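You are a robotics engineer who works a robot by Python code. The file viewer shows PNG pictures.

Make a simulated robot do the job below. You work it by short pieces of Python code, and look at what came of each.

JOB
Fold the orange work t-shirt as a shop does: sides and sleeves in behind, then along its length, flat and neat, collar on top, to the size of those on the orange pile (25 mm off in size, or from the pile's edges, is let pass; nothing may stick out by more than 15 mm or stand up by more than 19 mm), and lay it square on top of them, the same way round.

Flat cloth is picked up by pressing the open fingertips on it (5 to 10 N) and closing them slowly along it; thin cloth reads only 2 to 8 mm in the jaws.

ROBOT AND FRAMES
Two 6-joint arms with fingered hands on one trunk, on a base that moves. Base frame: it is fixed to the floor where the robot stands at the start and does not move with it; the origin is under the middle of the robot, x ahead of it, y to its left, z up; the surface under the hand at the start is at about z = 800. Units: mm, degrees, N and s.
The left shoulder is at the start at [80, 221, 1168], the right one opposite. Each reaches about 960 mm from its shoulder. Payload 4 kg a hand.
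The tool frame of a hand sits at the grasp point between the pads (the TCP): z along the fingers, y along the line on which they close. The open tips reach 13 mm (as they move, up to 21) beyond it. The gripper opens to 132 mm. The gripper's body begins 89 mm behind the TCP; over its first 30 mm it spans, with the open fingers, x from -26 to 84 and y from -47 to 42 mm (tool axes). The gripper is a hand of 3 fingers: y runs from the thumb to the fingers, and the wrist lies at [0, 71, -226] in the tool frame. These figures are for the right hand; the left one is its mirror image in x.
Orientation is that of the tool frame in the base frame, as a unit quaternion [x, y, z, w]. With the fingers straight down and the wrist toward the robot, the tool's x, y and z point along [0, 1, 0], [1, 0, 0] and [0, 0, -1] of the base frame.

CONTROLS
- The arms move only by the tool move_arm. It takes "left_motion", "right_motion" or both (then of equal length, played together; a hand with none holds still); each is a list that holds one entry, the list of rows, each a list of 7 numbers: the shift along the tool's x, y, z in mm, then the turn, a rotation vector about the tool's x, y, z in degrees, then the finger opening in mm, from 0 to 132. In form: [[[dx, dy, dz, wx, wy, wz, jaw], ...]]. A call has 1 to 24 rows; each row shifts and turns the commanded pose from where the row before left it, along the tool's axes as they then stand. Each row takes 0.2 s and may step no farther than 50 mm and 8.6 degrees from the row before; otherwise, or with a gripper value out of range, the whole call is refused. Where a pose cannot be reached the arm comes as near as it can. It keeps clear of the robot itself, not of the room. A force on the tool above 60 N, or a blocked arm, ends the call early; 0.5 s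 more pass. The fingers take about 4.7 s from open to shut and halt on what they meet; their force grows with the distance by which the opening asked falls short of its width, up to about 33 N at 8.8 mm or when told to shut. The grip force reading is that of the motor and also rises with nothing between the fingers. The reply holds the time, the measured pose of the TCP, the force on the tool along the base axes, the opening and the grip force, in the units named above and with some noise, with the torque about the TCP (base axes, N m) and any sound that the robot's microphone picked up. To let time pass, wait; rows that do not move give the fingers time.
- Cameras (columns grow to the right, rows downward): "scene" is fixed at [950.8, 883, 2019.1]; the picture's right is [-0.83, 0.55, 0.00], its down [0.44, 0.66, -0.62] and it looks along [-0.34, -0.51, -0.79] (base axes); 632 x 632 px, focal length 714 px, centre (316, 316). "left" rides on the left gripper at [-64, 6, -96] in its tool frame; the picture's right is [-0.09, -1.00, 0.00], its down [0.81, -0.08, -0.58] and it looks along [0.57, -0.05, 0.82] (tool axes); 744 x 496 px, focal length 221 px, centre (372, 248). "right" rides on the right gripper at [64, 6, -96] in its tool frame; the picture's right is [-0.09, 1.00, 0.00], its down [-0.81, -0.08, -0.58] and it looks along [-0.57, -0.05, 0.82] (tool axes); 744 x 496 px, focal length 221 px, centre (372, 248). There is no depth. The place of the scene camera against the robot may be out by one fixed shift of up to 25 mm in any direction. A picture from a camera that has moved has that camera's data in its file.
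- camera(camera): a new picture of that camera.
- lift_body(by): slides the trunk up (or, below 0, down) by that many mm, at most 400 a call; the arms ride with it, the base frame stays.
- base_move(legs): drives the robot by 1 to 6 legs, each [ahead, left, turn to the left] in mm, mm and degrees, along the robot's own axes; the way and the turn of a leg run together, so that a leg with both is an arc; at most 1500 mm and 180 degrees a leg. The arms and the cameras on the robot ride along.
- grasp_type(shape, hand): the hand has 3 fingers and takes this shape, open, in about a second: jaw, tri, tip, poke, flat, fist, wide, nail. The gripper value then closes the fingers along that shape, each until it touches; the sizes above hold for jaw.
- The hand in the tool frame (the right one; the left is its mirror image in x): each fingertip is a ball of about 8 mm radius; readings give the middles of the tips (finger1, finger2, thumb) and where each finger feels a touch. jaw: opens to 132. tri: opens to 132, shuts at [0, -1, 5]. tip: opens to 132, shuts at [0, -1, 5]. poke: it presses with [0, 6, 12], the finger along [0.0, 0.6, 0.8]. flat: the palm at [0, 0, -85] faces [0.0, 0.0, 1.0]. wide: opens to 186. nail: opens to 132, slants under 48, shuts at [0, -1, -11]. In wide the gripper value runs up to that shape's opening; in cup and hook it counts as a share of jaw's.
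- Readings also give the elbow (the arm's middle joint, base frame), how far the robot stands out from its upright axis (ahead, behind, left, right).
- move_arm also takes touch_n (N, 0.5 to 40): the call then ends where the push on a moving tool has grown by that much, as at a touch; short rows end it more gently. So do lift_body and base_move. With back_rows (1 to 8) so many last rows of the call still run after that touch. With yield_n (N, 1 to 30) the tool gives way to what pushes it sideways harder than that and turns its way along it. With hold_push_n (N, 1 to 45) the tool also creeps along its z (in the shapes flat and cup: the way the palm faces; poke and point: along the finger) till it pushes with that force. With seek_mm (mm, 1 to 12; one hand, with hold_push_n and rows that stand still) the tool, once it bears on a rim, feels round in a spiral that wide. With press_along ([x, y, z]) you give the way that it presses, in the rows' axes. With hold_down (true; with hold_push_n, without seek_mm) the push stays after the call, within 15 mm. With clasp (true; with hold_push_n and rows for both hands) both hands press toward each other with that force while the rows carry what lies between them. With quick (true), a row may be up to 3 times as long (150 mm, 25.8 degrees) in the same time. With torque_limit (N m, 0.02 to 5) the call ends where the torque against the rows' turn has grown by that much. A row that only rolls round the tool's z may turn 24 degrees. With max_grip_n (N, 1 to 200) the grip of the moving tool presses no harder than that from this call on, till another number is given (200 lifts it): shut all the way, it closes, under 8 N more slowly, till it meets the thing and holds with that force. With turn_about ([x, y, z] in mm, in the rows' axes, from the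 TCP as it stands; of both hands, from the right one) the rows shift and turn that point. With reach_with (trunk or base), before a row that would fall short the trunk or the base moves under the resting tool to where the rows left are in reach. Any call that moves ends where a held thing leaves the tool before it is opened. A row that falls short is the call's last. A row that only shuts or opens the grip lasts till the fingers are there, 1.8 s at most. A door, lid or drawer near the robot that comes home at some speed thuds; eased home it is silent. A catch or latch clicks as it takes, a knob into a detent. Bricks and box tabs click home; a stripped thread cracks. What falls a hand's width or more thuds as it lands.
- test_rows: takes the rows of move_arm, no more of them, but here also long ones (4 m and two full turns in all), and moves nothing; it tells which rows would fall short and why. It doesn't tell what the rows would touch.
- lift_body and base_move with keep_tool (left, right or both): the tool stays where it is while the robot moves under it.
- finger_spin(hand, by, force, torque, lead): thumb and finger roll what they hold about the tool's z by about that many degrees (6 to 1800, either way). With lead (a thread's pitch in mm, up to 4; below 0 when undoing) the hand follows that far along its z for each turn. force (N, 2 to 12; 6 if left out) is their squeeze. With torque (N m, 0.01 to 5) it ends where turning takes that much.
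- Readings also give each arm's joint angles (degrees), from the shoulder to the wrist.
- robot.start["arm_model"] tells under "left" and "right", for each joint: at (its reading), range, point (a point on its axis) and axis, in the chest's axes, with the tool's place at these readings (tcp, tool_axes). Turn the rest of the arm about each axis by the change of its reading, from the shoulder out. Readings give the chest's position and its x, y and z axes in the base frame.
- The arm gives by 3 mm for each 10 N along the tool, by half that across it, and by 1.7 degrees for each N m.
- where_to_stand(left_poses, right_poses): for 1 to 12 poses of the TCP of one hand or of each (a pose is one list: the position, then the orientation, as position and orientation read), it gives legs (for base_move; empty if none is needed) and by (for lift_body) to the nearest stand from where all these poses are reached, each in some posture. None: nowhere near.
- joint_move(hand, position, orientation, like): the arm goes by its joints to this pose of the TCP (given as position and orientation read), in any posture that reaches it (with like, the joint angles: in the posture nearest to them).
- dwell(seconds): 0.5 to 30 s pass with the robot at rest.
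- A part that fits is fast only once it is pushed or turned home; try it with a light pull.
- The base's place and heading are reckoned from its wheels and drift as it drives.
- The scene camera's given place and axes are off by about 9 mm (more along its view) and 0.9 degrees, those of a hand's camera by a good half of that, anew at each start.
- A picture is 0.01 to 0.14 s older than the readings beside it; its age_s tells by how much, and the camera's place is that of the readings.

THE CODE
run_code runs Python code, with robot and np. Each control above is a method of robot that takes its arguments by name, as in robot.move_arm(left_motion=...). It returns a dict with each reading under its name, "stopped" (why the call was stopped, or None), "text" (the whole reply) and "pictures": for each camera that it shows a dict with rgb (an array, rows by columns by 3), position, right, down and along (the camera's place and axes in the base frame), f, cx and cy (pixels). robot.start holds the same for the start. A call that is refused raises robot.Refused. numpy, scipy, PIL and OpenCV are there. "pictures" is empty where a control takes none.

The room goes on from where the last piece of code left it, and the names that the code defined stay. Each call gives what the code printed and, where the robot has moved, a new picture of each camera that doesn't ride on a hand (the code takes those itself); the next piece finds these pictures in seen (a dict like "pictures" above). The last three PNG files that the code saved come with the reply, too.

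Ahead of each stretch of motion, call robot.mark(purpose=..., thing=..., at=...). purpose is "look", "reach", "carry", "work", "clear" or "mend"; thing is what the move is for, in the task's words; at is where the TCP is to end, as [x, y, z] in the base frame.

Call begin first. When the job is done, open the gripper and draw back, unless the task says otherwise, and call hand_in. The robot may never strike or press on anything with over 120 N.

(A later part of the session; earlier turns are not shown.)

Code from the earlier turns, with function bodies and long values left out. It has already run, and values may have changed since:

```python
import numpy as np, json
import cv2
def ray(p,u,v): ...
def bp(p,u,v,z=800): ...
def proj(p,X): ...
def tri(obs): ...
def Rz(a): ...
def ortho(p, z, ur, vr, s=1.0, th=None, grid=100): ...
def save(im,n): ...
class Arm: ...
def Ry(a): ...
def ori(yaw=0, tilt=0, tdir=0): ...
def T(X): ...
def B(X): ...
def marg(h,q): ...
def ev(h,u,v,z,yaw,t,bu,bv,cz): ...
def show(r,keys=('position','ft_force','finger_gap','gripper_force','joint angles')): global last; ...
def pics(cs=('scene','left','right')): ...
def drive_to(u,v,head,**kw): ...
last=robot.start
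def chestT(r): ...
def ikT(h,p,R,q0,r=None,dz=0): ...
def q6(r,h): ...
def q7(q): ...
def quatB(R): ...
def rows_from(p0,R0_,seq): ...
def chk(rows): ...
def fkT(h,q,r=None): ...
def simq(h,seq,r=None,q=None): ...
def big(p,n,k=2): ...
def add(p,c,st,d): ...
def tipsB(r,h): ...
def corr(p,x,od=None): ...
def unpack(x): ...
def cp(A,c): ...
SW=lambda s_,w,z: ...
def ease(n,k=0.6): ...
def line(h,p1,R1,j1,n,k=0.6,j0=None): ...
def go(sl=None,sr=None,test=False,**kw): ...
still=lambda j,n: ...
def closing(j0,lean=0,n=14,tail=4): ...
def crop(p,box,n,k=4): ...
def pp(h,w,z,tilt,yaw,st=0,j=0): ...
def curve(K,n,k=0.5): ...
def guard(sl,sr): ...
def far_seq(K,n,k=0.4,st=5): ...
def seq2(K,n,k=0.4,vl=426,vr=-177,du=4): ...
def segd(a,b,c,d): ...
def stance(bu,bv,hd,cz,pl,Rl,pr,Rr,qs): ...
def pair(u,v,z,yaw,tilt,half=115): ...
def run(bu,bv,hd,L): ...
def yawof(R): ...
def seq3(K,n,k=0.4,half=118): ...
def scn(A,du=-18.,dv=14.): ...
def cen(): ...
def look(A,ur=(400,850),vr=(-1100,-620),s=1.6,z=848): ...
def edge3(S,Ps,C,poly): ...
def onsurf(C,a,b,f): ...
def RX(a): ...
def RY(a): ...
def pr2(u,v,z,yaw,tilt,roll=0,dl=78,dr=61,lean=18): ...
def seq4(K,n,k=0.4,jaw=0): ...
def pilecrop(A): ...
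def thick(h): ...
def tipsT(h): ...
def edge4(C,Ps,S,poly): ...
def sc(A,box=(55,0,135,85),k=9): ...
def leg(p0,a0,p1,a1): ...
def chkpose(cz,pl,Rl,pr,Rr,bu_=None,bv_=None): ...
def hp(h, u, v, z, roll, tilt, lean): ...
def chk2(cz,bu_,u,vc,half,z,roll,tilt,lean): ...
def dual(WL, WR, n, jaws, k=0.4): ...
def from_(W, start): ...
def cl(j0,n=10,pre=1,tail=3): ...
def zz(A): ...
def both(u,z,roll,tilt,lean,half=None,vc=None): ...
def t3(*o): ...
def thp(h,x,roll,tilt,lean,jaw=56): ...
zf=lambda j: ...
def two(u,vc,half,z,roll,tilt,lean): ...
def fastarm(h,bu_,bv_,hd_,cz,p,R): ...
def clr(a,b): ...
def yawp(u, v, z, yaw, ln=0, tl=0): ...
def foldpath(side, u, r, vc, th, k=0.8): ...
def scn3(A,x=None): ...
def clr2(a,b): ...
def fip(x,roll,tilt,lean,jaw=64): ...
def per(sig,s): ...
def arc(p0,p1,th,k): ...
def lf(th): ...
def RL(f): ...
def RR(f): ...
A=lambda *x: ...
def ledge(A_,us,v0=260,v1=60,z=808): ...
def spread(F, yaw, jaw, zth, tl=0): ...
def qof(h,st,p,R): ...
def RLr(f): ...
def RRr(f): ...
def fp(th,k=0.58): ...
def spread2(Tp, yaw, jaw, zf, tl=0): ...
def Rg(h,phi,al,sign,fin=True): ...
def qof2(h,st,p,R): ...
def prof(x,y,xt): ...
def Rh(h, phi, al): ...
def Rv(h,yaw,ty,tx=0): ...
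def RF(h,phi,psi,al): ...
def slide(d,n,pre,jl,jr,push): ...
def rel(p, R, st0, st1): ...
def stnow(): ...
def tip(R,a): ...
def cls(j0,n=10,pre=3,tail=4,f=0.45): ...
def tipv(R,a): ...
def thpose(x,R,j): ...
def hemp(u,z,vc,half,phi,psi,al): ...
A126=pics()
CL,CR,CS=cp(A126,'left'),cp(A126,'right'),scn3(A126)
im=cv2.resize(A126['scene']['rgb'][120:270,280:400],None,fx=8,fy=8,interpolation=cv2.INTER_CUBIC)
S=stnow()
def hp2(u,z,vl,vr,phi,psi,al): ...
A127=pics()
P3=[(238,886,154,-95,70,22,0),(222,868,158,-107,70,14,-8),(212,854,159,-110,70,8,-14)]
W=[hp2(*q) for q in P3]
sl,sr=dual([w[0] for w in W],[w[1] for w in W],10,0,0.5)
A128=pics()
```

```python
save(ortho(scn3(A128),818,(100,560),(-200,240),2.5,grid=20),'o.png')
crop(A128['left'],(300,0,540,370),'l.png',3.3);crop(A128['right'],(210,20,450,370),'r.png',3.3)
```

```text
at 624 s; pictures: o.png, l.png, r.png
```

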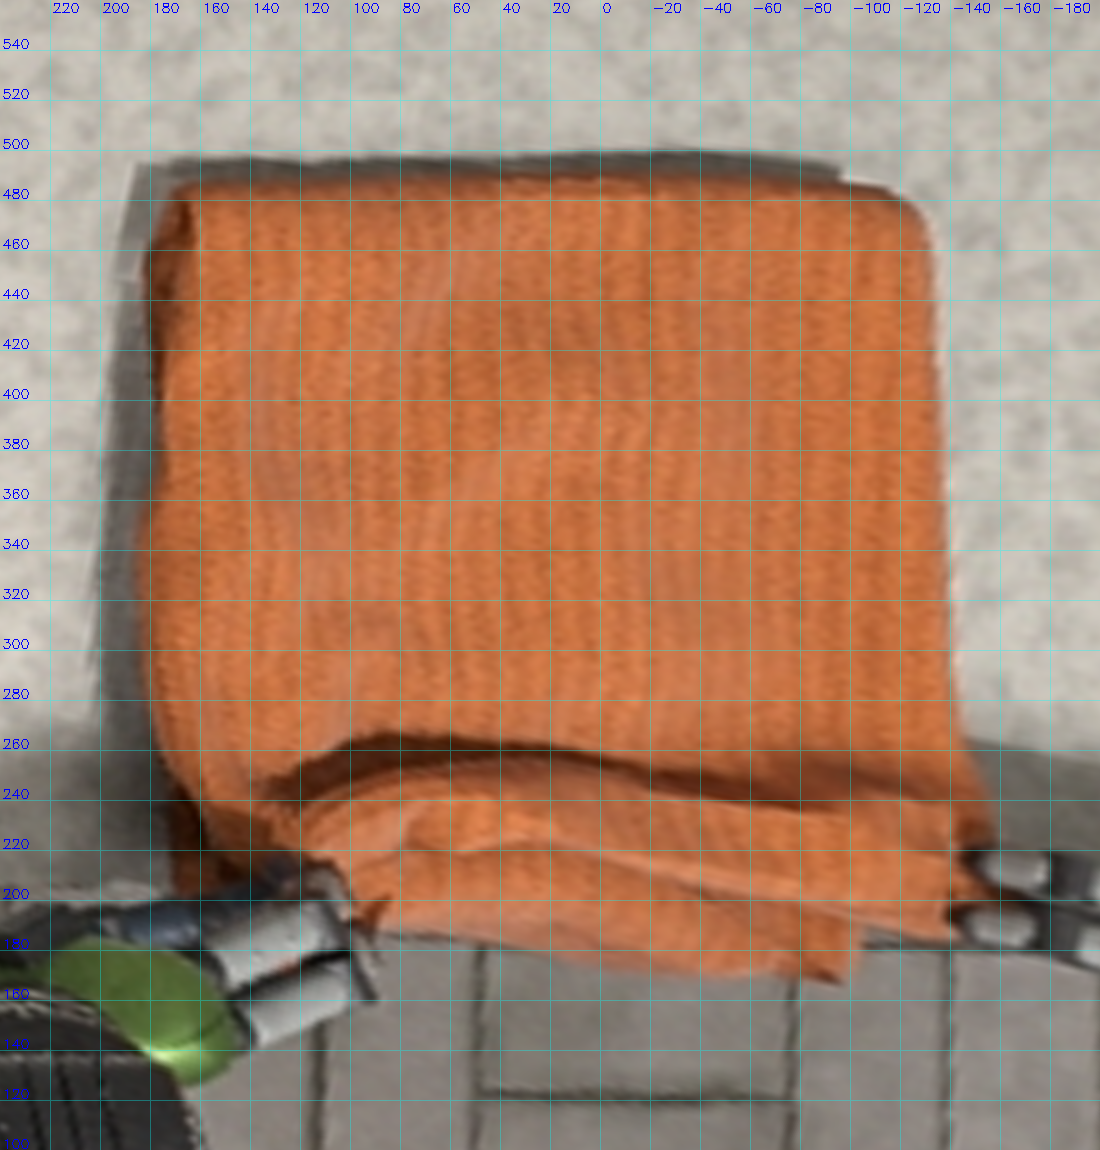

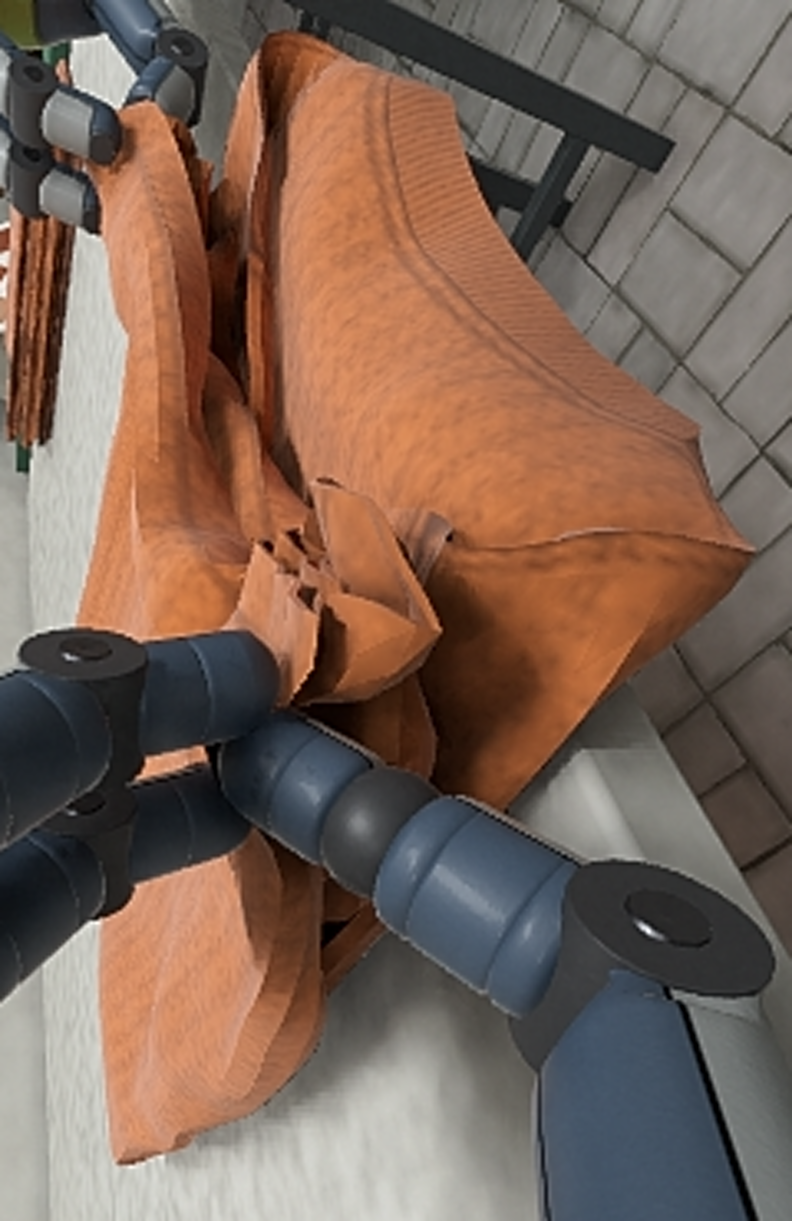

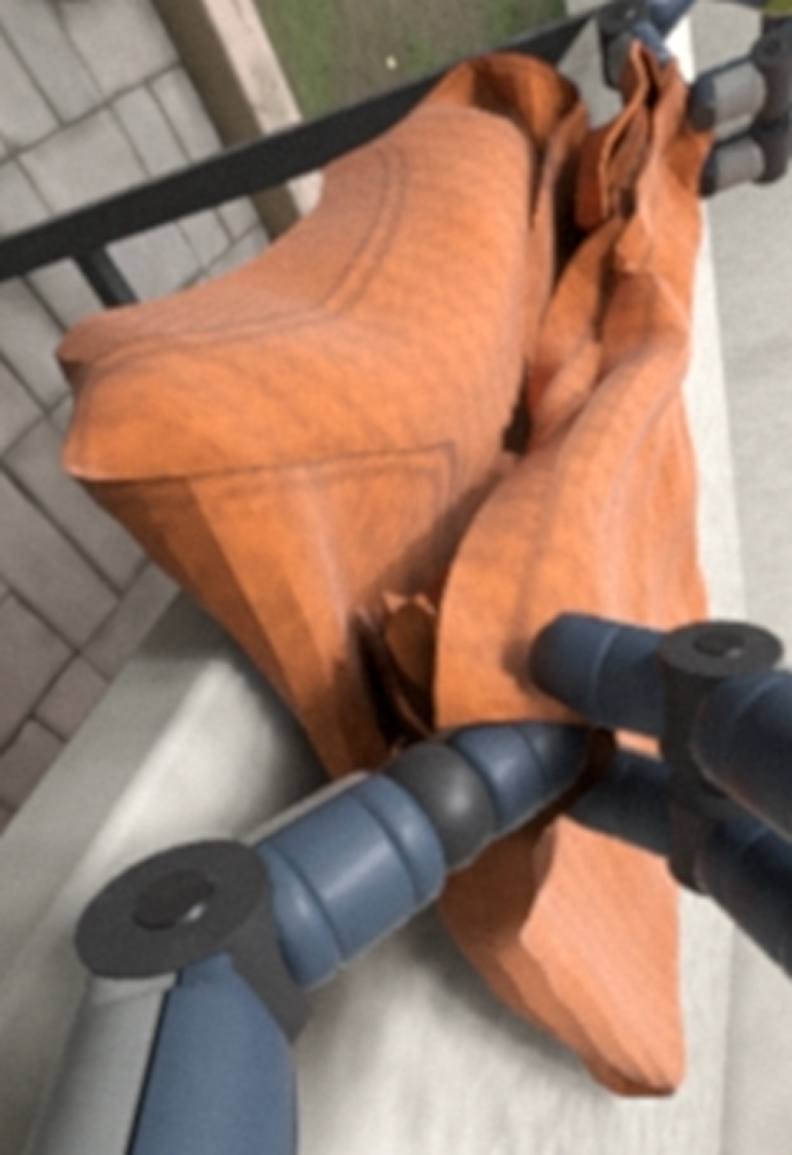

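```python
CL,CR,CS=cp(A128,'left'),cp(A128,'right'),scn3(A128)
print(T(CL['position']).round(),T(CR['position']).round())
save(np.hstack([ortho(CL,813,(180,520),(100,240),3,grid=20),ortho(CR,813,(180,520),(-190,-50),3,grid=20)]),'o.png')
```

```text
[133. 229. 896.] [ 126. -175.  894.]
at 624 s; pictures: o.png
```

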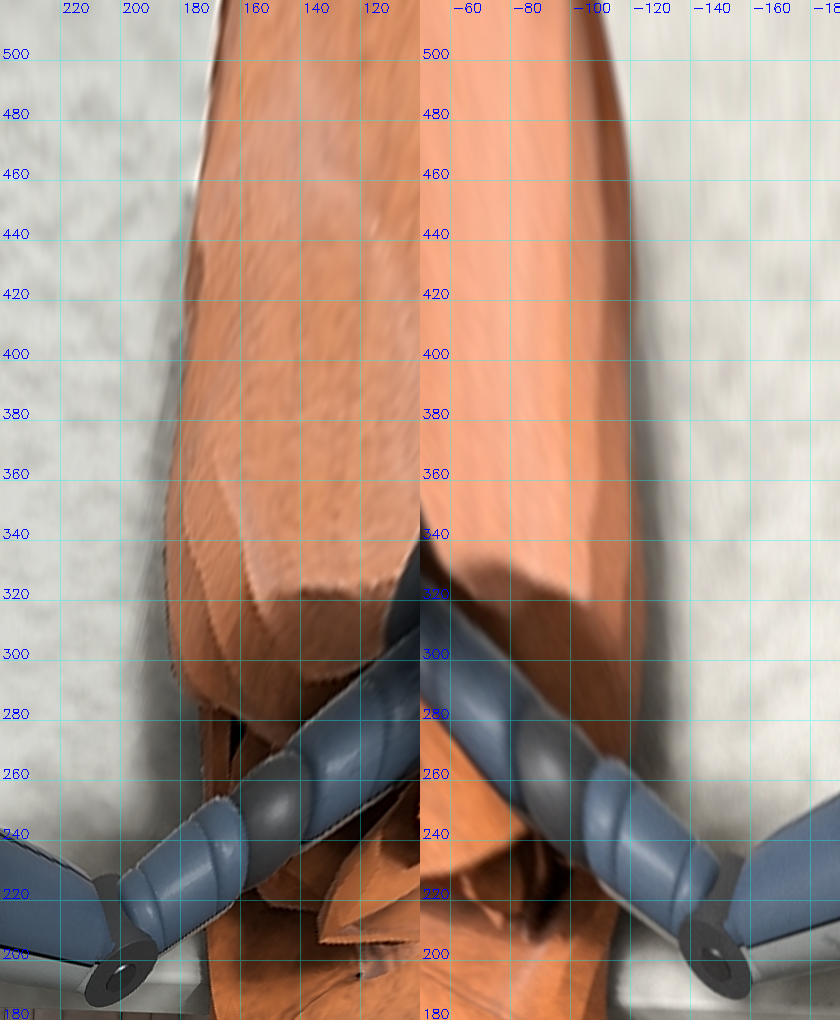

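```python
P3=[(200,846,159,-109,70,3,-20),(191,836,159,-108,70,0,-26)]
W=[hp2(*q) for q in P3];print([(qof('left',S,*a)[0],qof('right',S,*b)[0]) for a,b in W])
sl,sr=dual([w[0] for w in W],[w[1] for w in W],7,0,0.5)
if guard(sl,sr): go(sl,sr)
print(thick('left'),thick('right'),tipsT('left'),tipsT('right'))
A129=pics();big(A129['left'],'l.png');big(A129['right'],'r.png');crop(A129['scene'],(200,140,440,330),'s.png',5)
```

```text
[(20, 18), (22, 20)]
t 628.2 stopped None base [-225.7, 138.6, -24.3] chest [-224.1, 137.2, 1366.8]
  left T [189.7 158.9 836.1] F [-1.3  3.1  0.4] gap 8.3 gf 33.0 q [12.7, -10.6, 0.0, 108.1, 23.9, -93.2, -79.3]
  right T [ 192.3 -107.4  836.7] F [-1.   0.6  1.2] gap 6.2 gf 32.6 q [13.8, -8.1, 0.0, 106.0, 24.0, -95.0, -82.0]
[(np.float64(-11.7), -0.8), (np.float64(12.0), -0.1)] [(np.float64(11.4), -1.5), (np.float64(-12.3), 0.2)] [array([180.2, 150.8, 839.4]), array([202.4, 159.1, 840. ]), array([188.4, 161.8, 833. ])] [array([183. , -99.6, 838.7]), array([ 205.7, -106.5,  840.6]), array([ 191.7, -109.8,  833.2])]
at 628 s; pictures: scene, l.png, r.png, s.png
```

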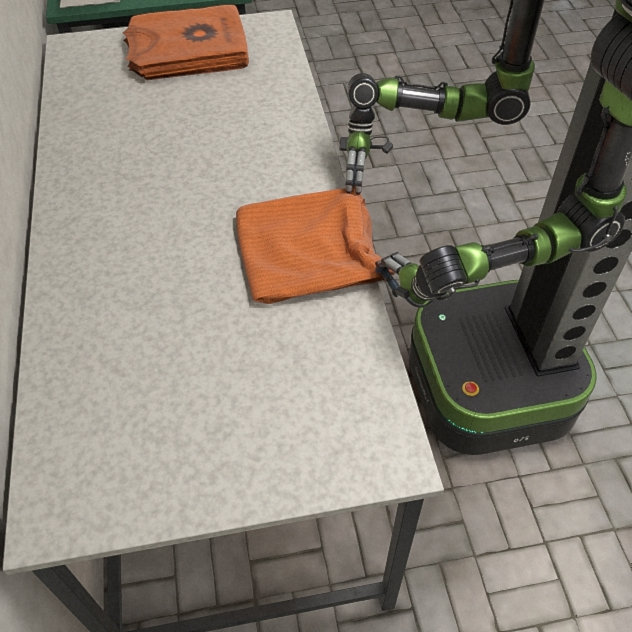

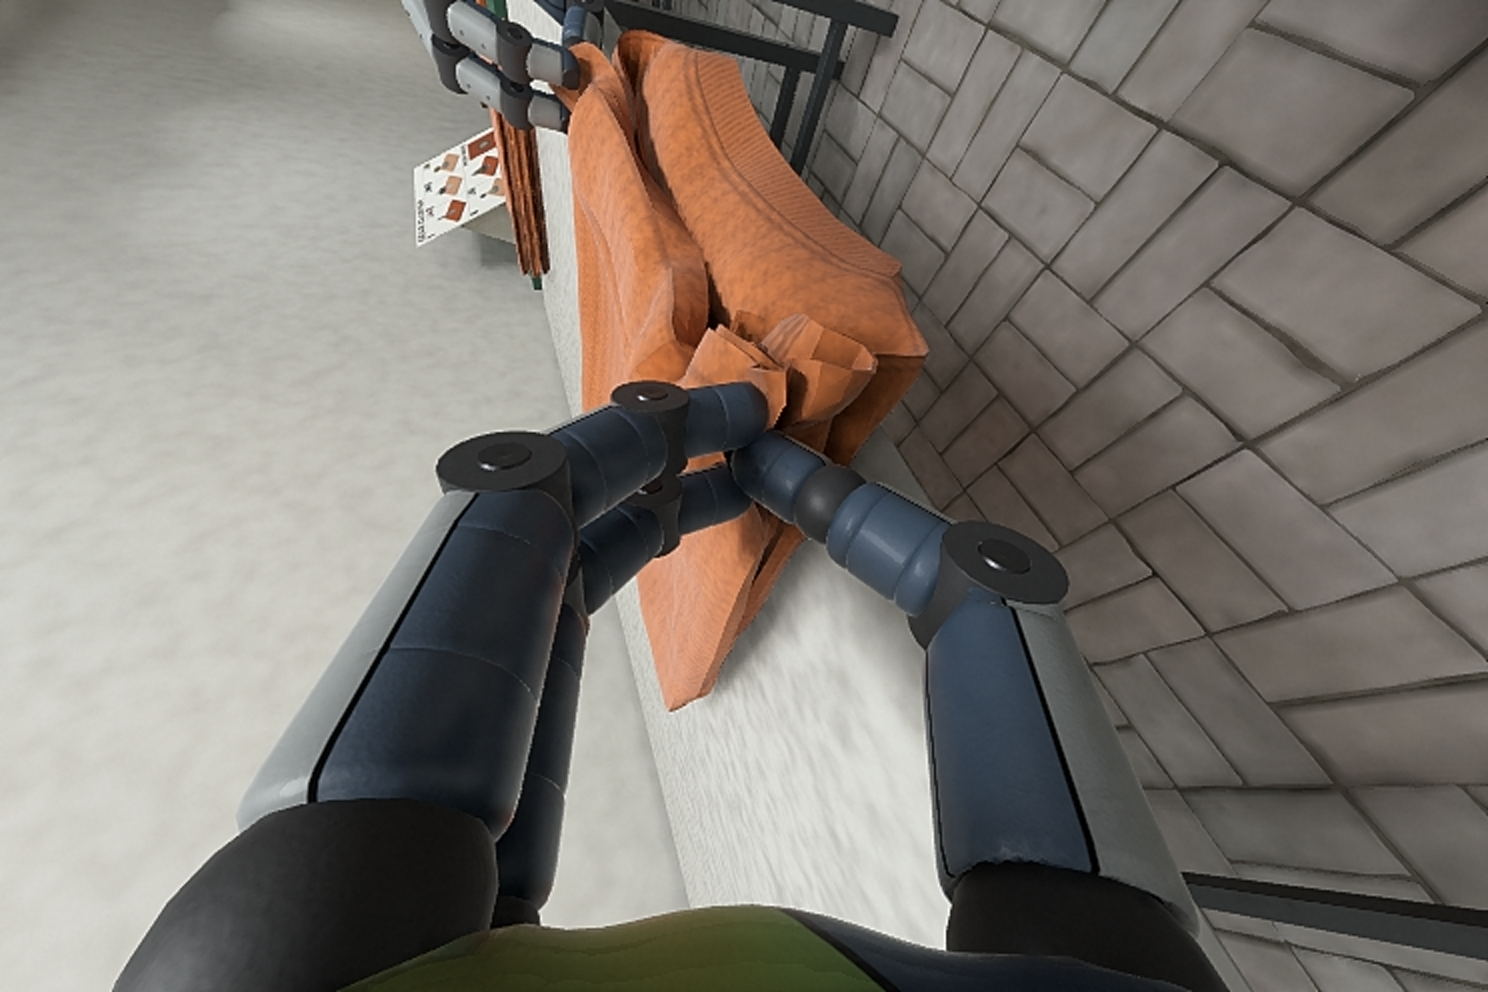

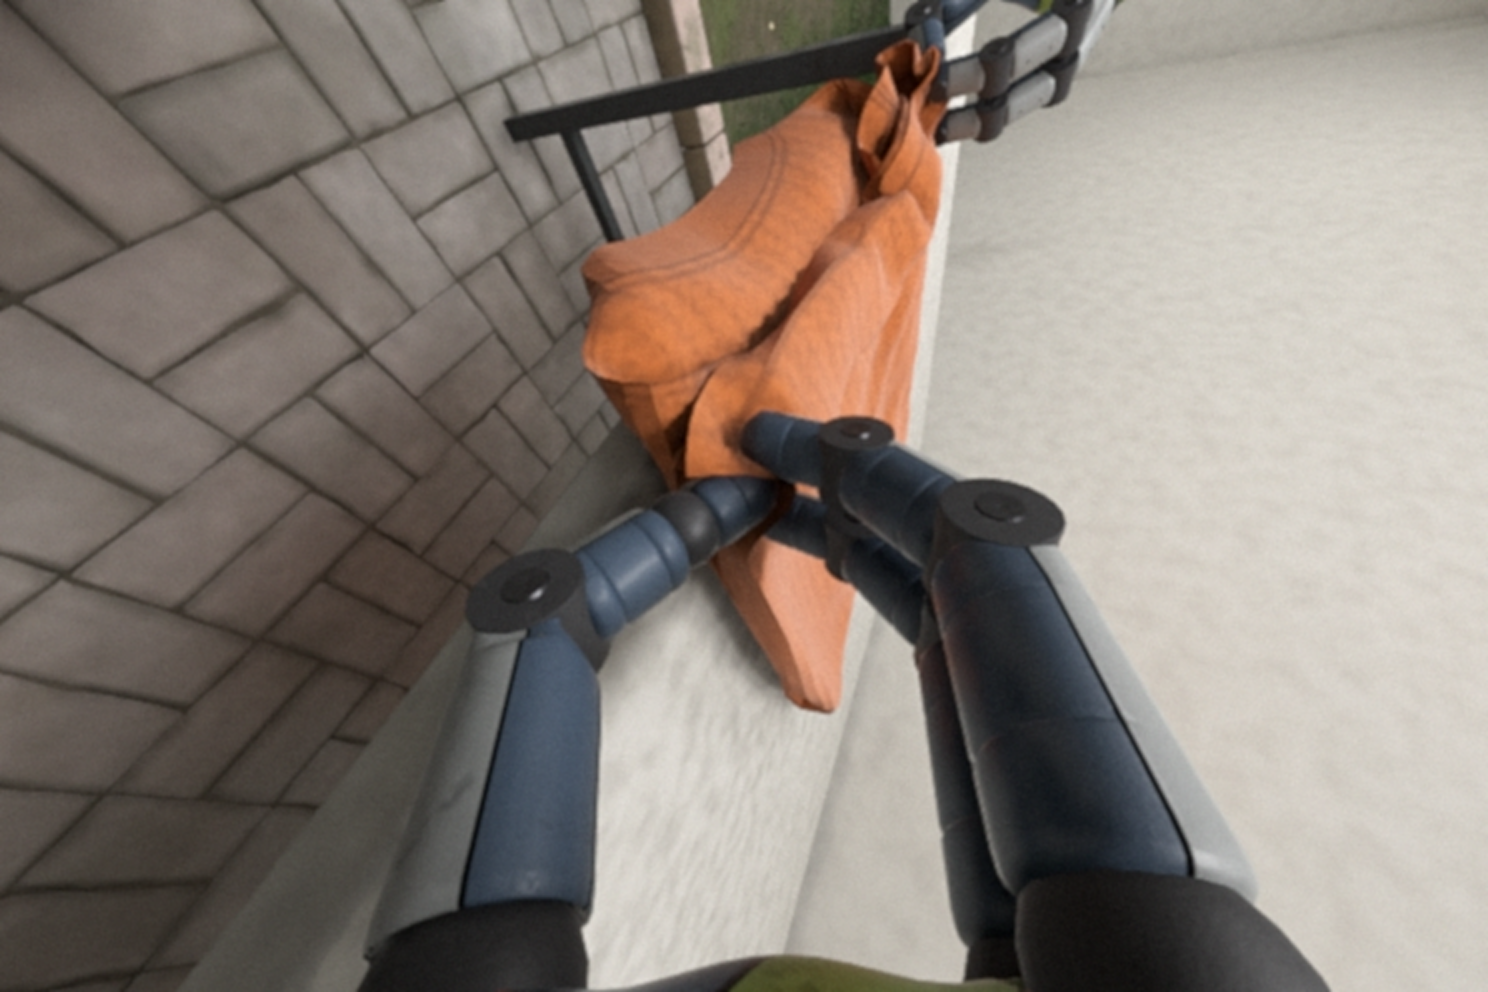

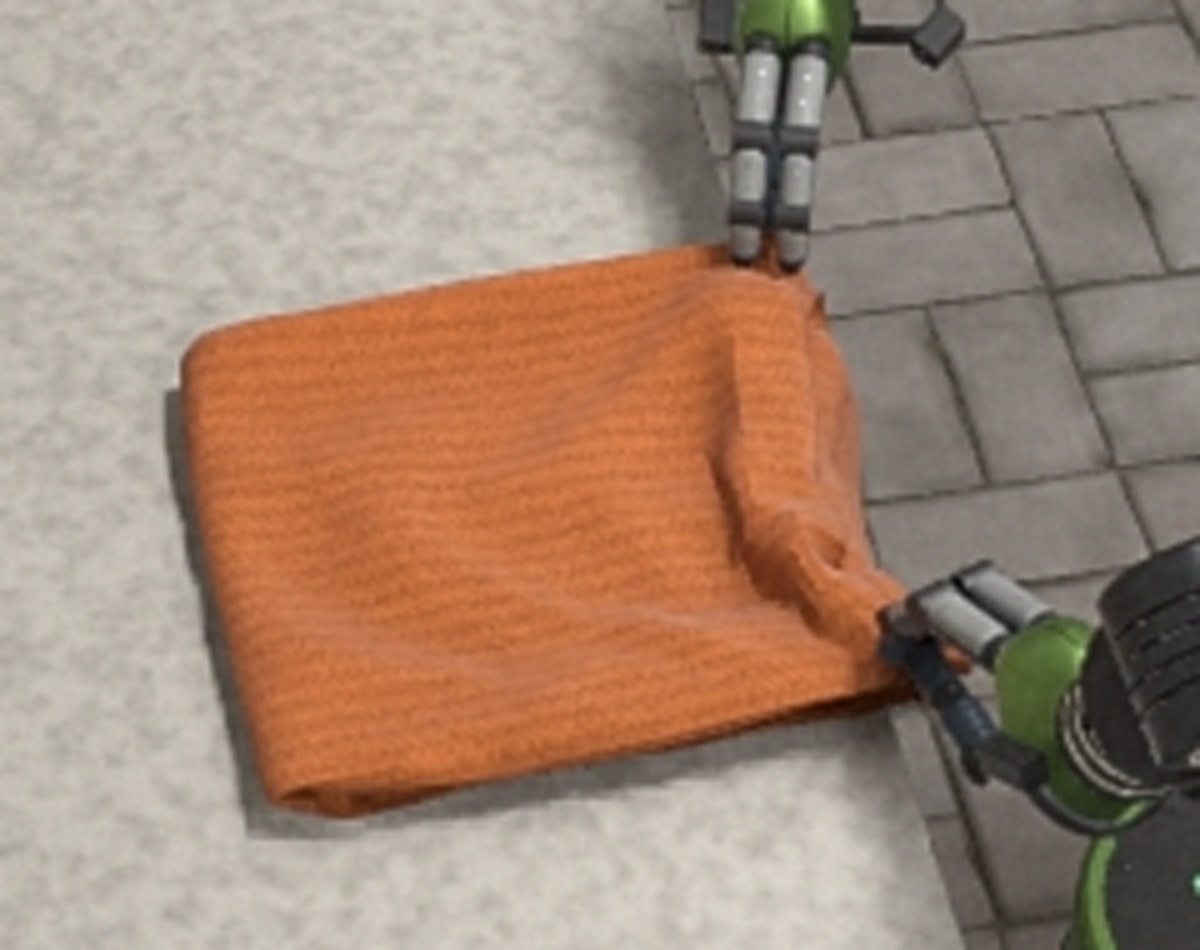

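```python
CL,CR,CS=cp(A129,'left'),cp(A129,'right'),scn3(A129)
save(np.hstack([ortho(CL,814,(180,520),(100,240),3,grid=20),ortho(CR,814,(180,520),(-190,-50),3,grid=20)]),'o2.png')
save(ortho(CS,822,(100,560),(-200,240),2.5,grid=20),'o.png')
a=cv2.resize(A129['left']['rgb'][0:260,260:480],None,fx=4,fy=4,interpolation=cv2.INTER_CUBIC);b=cv2.resize(A129['right']['rgb'][0:260,280:500],None,fx=4,fy=4,interpolation=cv2.INTER_CUBIC)
save(np.vstack([np.rot90(a,-1),np.rot90(b,1)]).copy(),'l.png')
```

```text
at 628 s; pictures: o2.png, o.png, l.png
```

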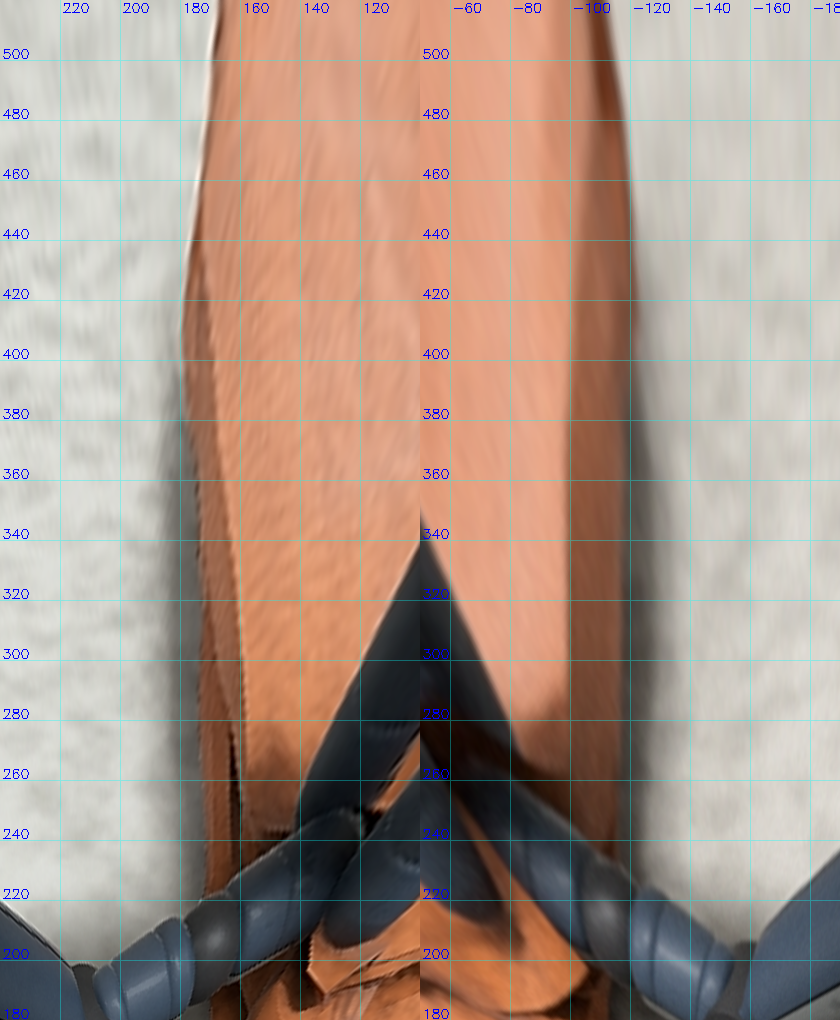

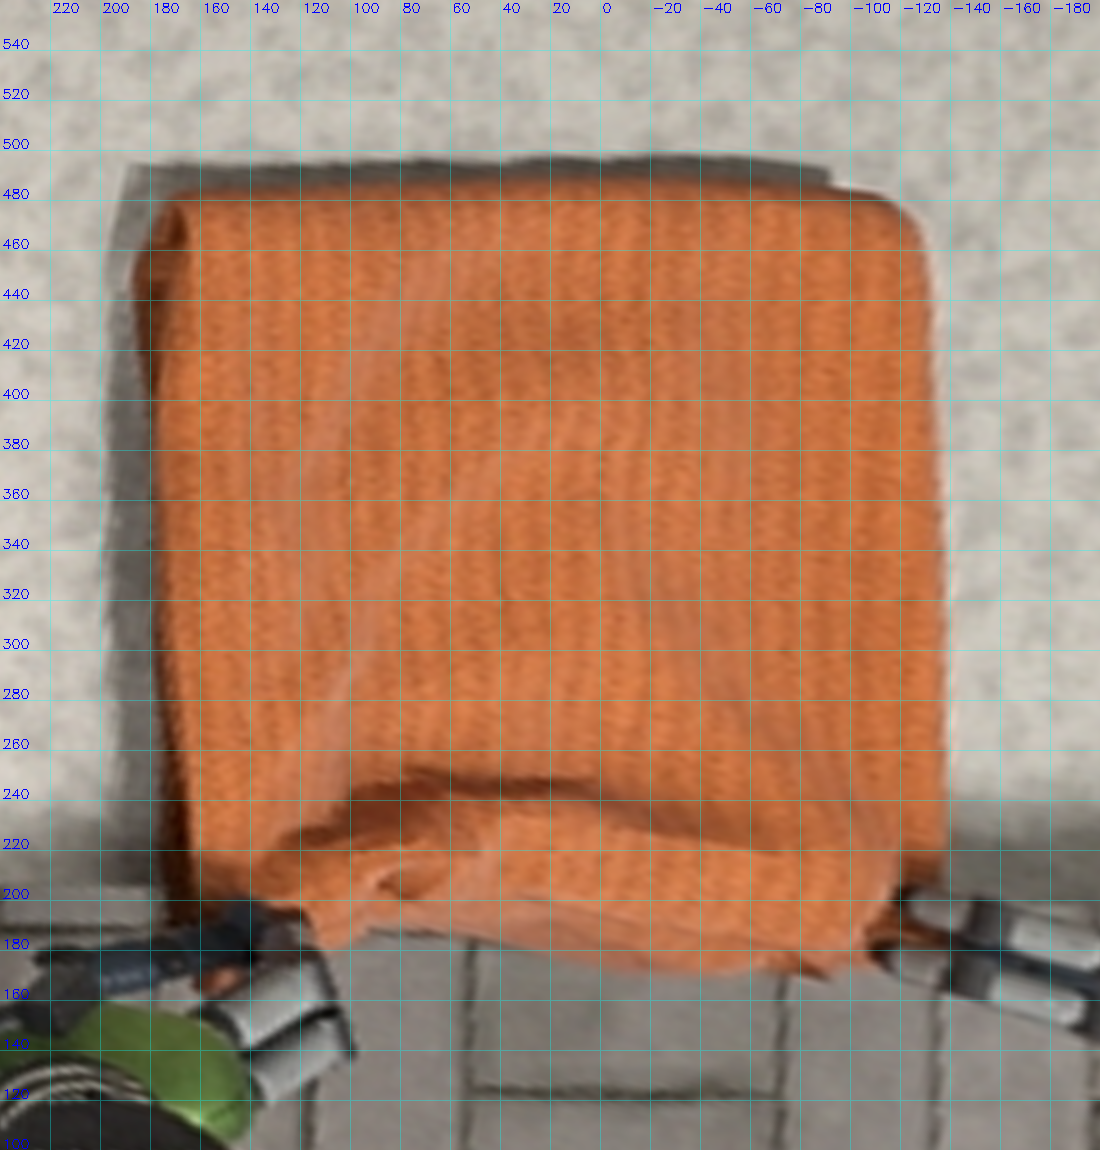

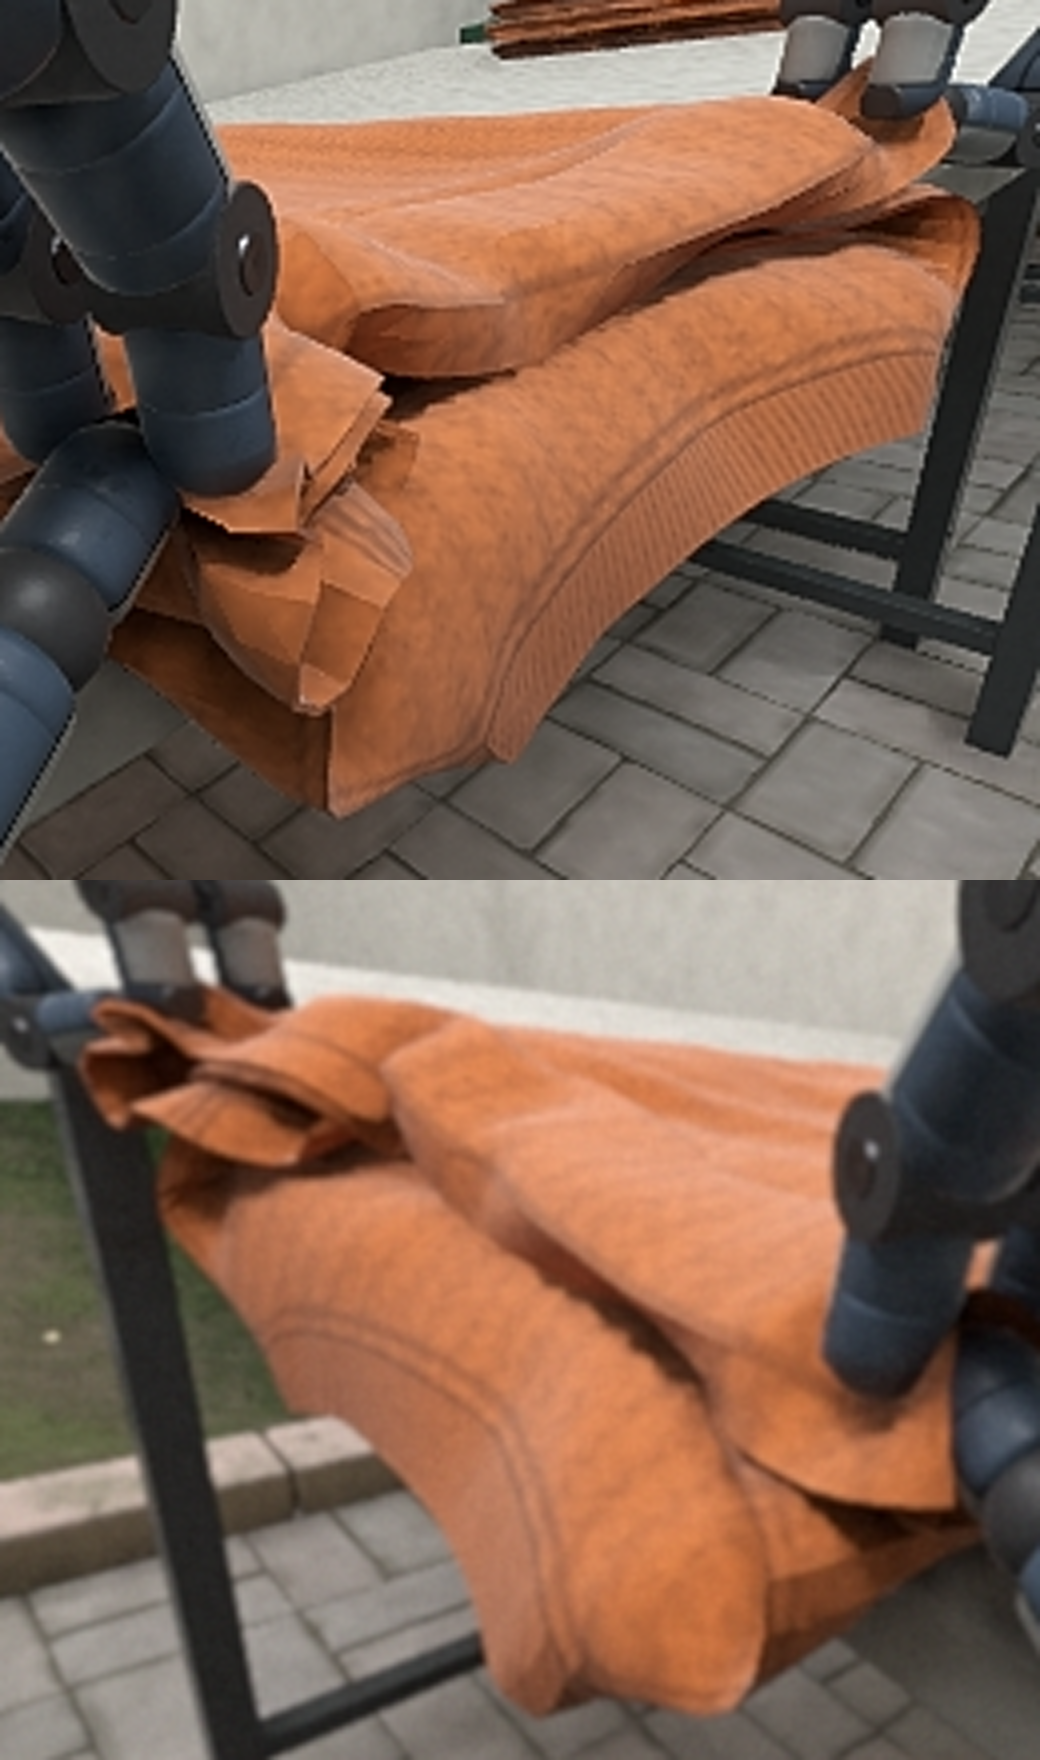

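```python
P3=[(191,850,162,-111,72,0,-16),(194,868,166,-115,76,0,-6)]
W=[hp2(*q) for q in P3];print([(qof('left',S,*a)[0],qof('right',S,*b)[0]) for a,b in W])
sl,sr=dual([w[0] for w in W],[w[1] for w in W],7,0,0.5);sl+=[sl[-1]]*2;sr+=[sr[-1]]*2
if guard(sl,sr): go(sl,sr)
print(thick('left'),thick('right'),last.get('left_mean force'),last.get('right_mean force'))
def hemview(A_):
    a=cv2.resize(A_['left']['rgb'][0:280,270:540],None,fx=3.5,fy=3.5,interpolation=cv2.INTER_CUBIC);b=cv2.resize(A_['right']['rgb'][0:280,210:480],None,fx=3.5,fy=3.5,interpolation=cv2.INTER_CUBIC)
    save(np.vstack([np.rot90(a,-1),np.rot90(b,1)]).copy(),'l.png');crop(A_['scene'],(200,140,440,330),'s.png',5)
A130=pics();hemview(A130)
```

```text
[(22, 20), (19, 18)]
t 630.4 stopped None base [-225.7, 138.6, -24.3] chest [-223.9, 137.1, 1366.8]
  left T [192.3 166.3 867.7] F [-1.7  2.8 -1.2] gap 8.2 gf 33.3 q [21.7, -6.5, 0.0, 98.3, 43.8, -95.9, -93.8]
  right T [ 195.  -115.8  867.4] F [-1.5  0.7  0.8] gap 6.2 gf 32.8 q [22.3, -3.5, 0.0, 95.3, 43.5, -97.9, -95.9]
[(np.float64(-11.5), -1.9), (np.float64(12.0), -0.1)] [(np.float64(12.4), -0.6), (np.float64(-12.3), 0.2)] [-0.67, 3.39, -0.97] [-0.95, 1.28, 0.67]
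at 631 s; pictures: scene, l.png, s.png
```

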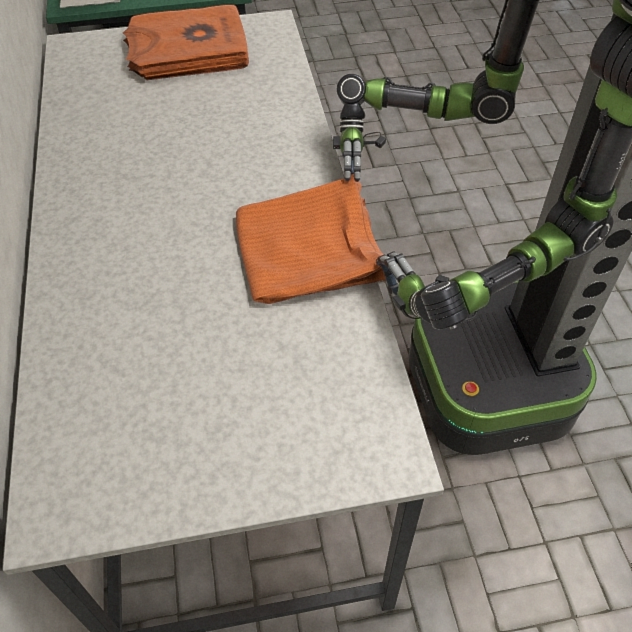

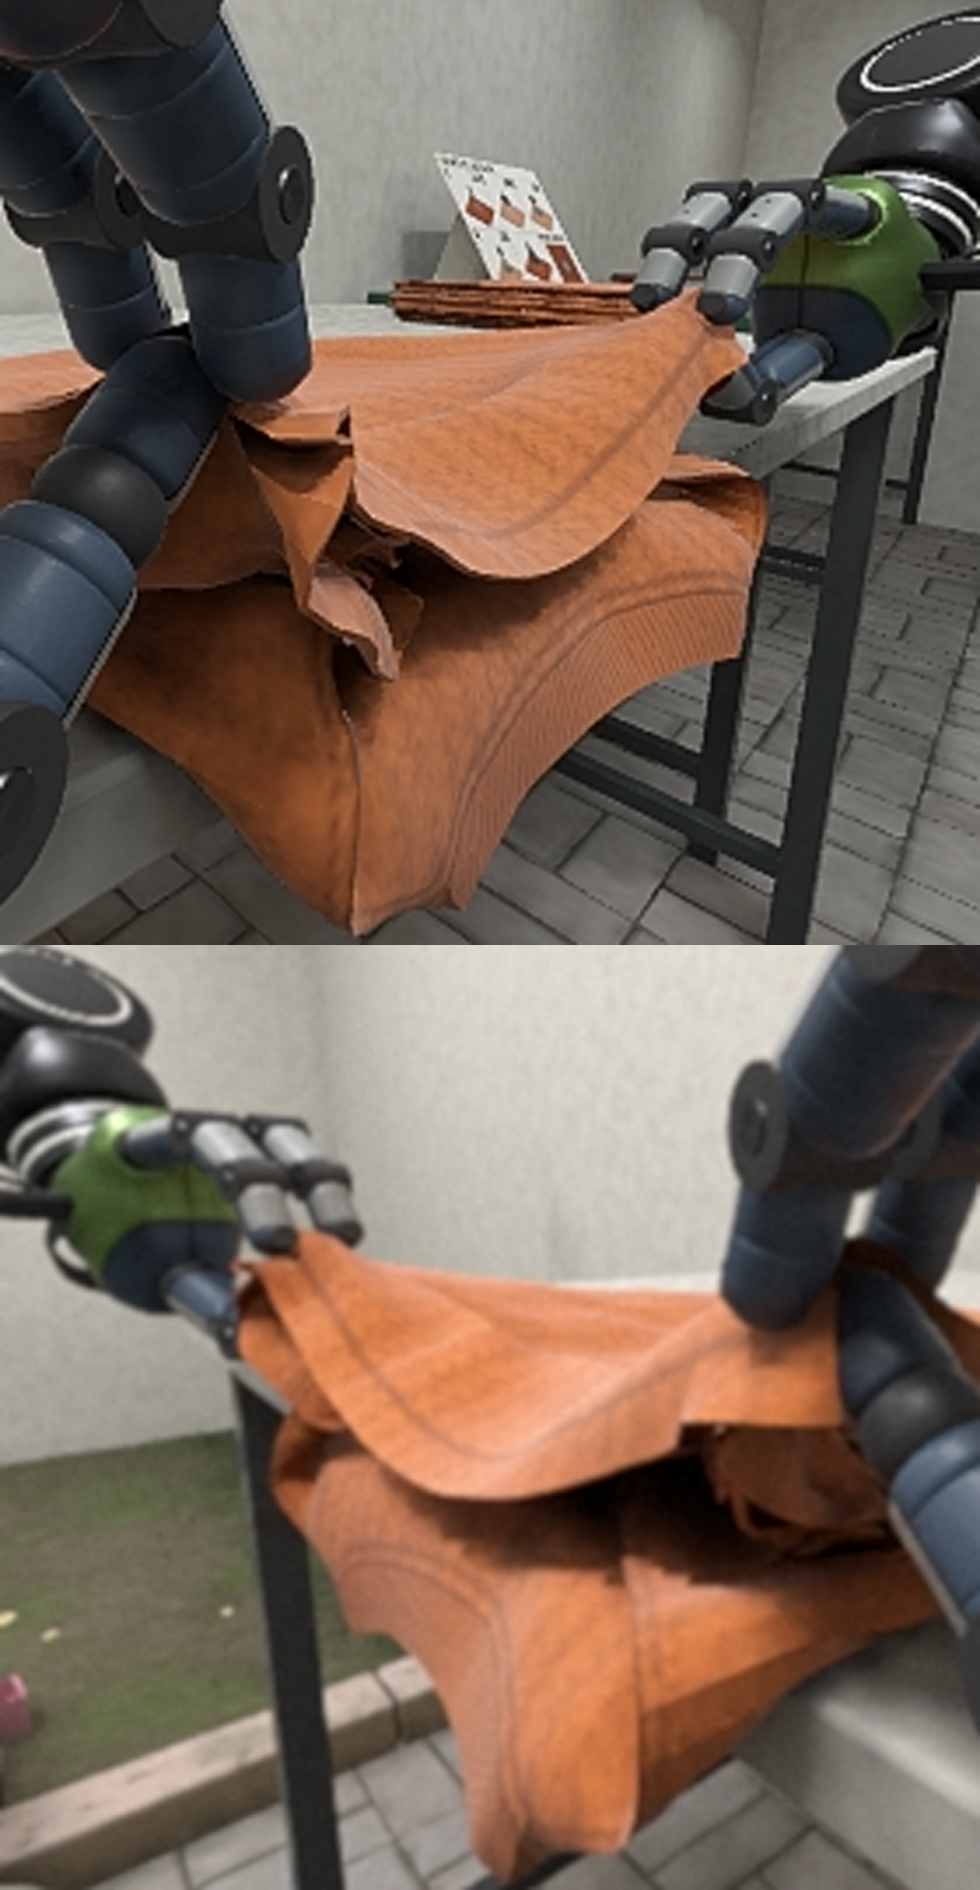

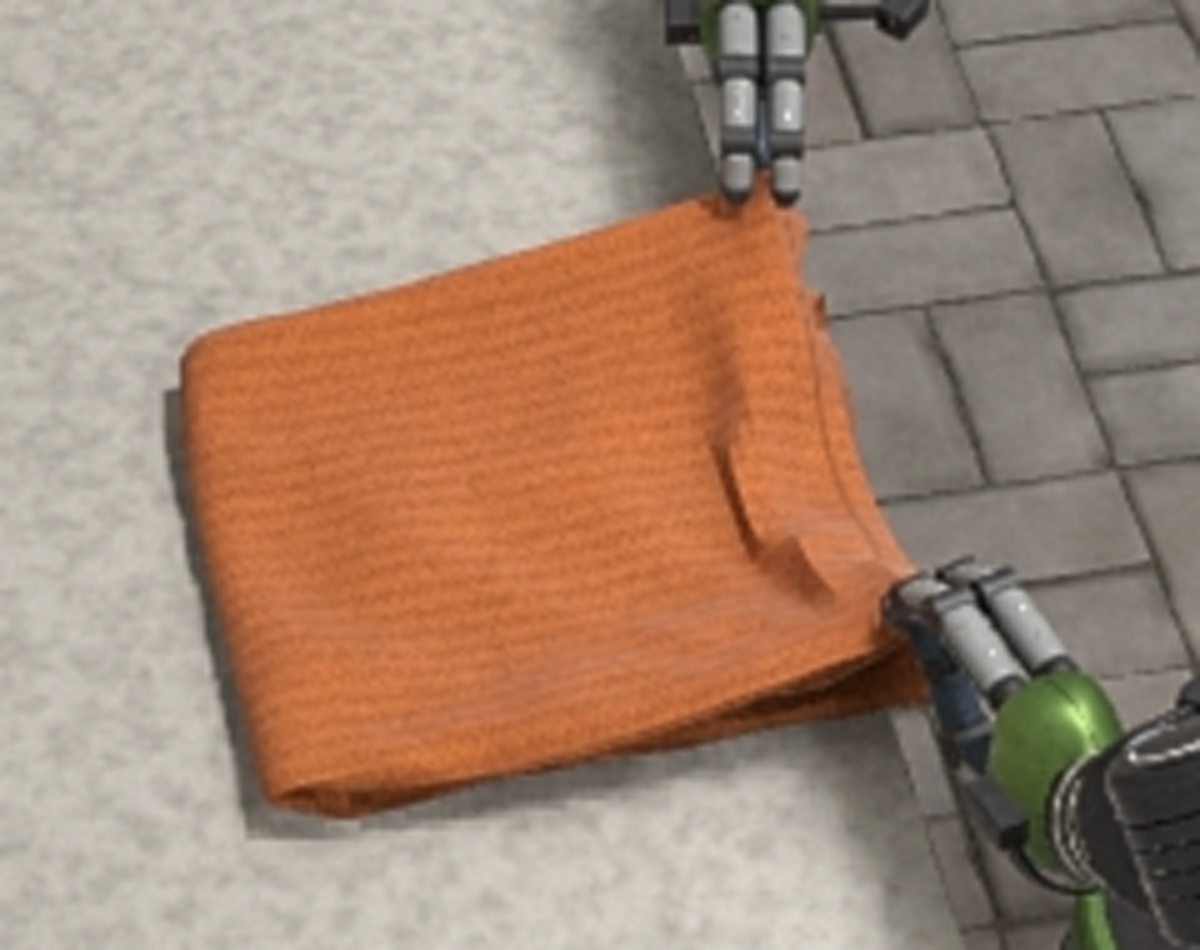

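```python
import inspect
A131=pics();show(last)
hemview(A131)
big(A131['scene'],'sc.png',2)
```

```text
t 630.4 stopped None base [-225.7, 138.6, -24.3] chest [-223.9, 137.1, 1366.8]
  left T [192.3 166.3 867.7] F [-1.7  2.8 -1.2] gap 8.2 gf 33.3 q [21.7, -6.5, 0.0, 98.3, 43.8, -95.9, -93.8]
  right T [ 195.  -115.8  867.4] F [-1.5  0.7  0.8] gap 6.2 gf 32.8 q [22.3, -3.5, 0.0, 95.3, 43.5, -97.9, -95.9]
at 635 s; pictures: l.png, s.png, sc.png
```

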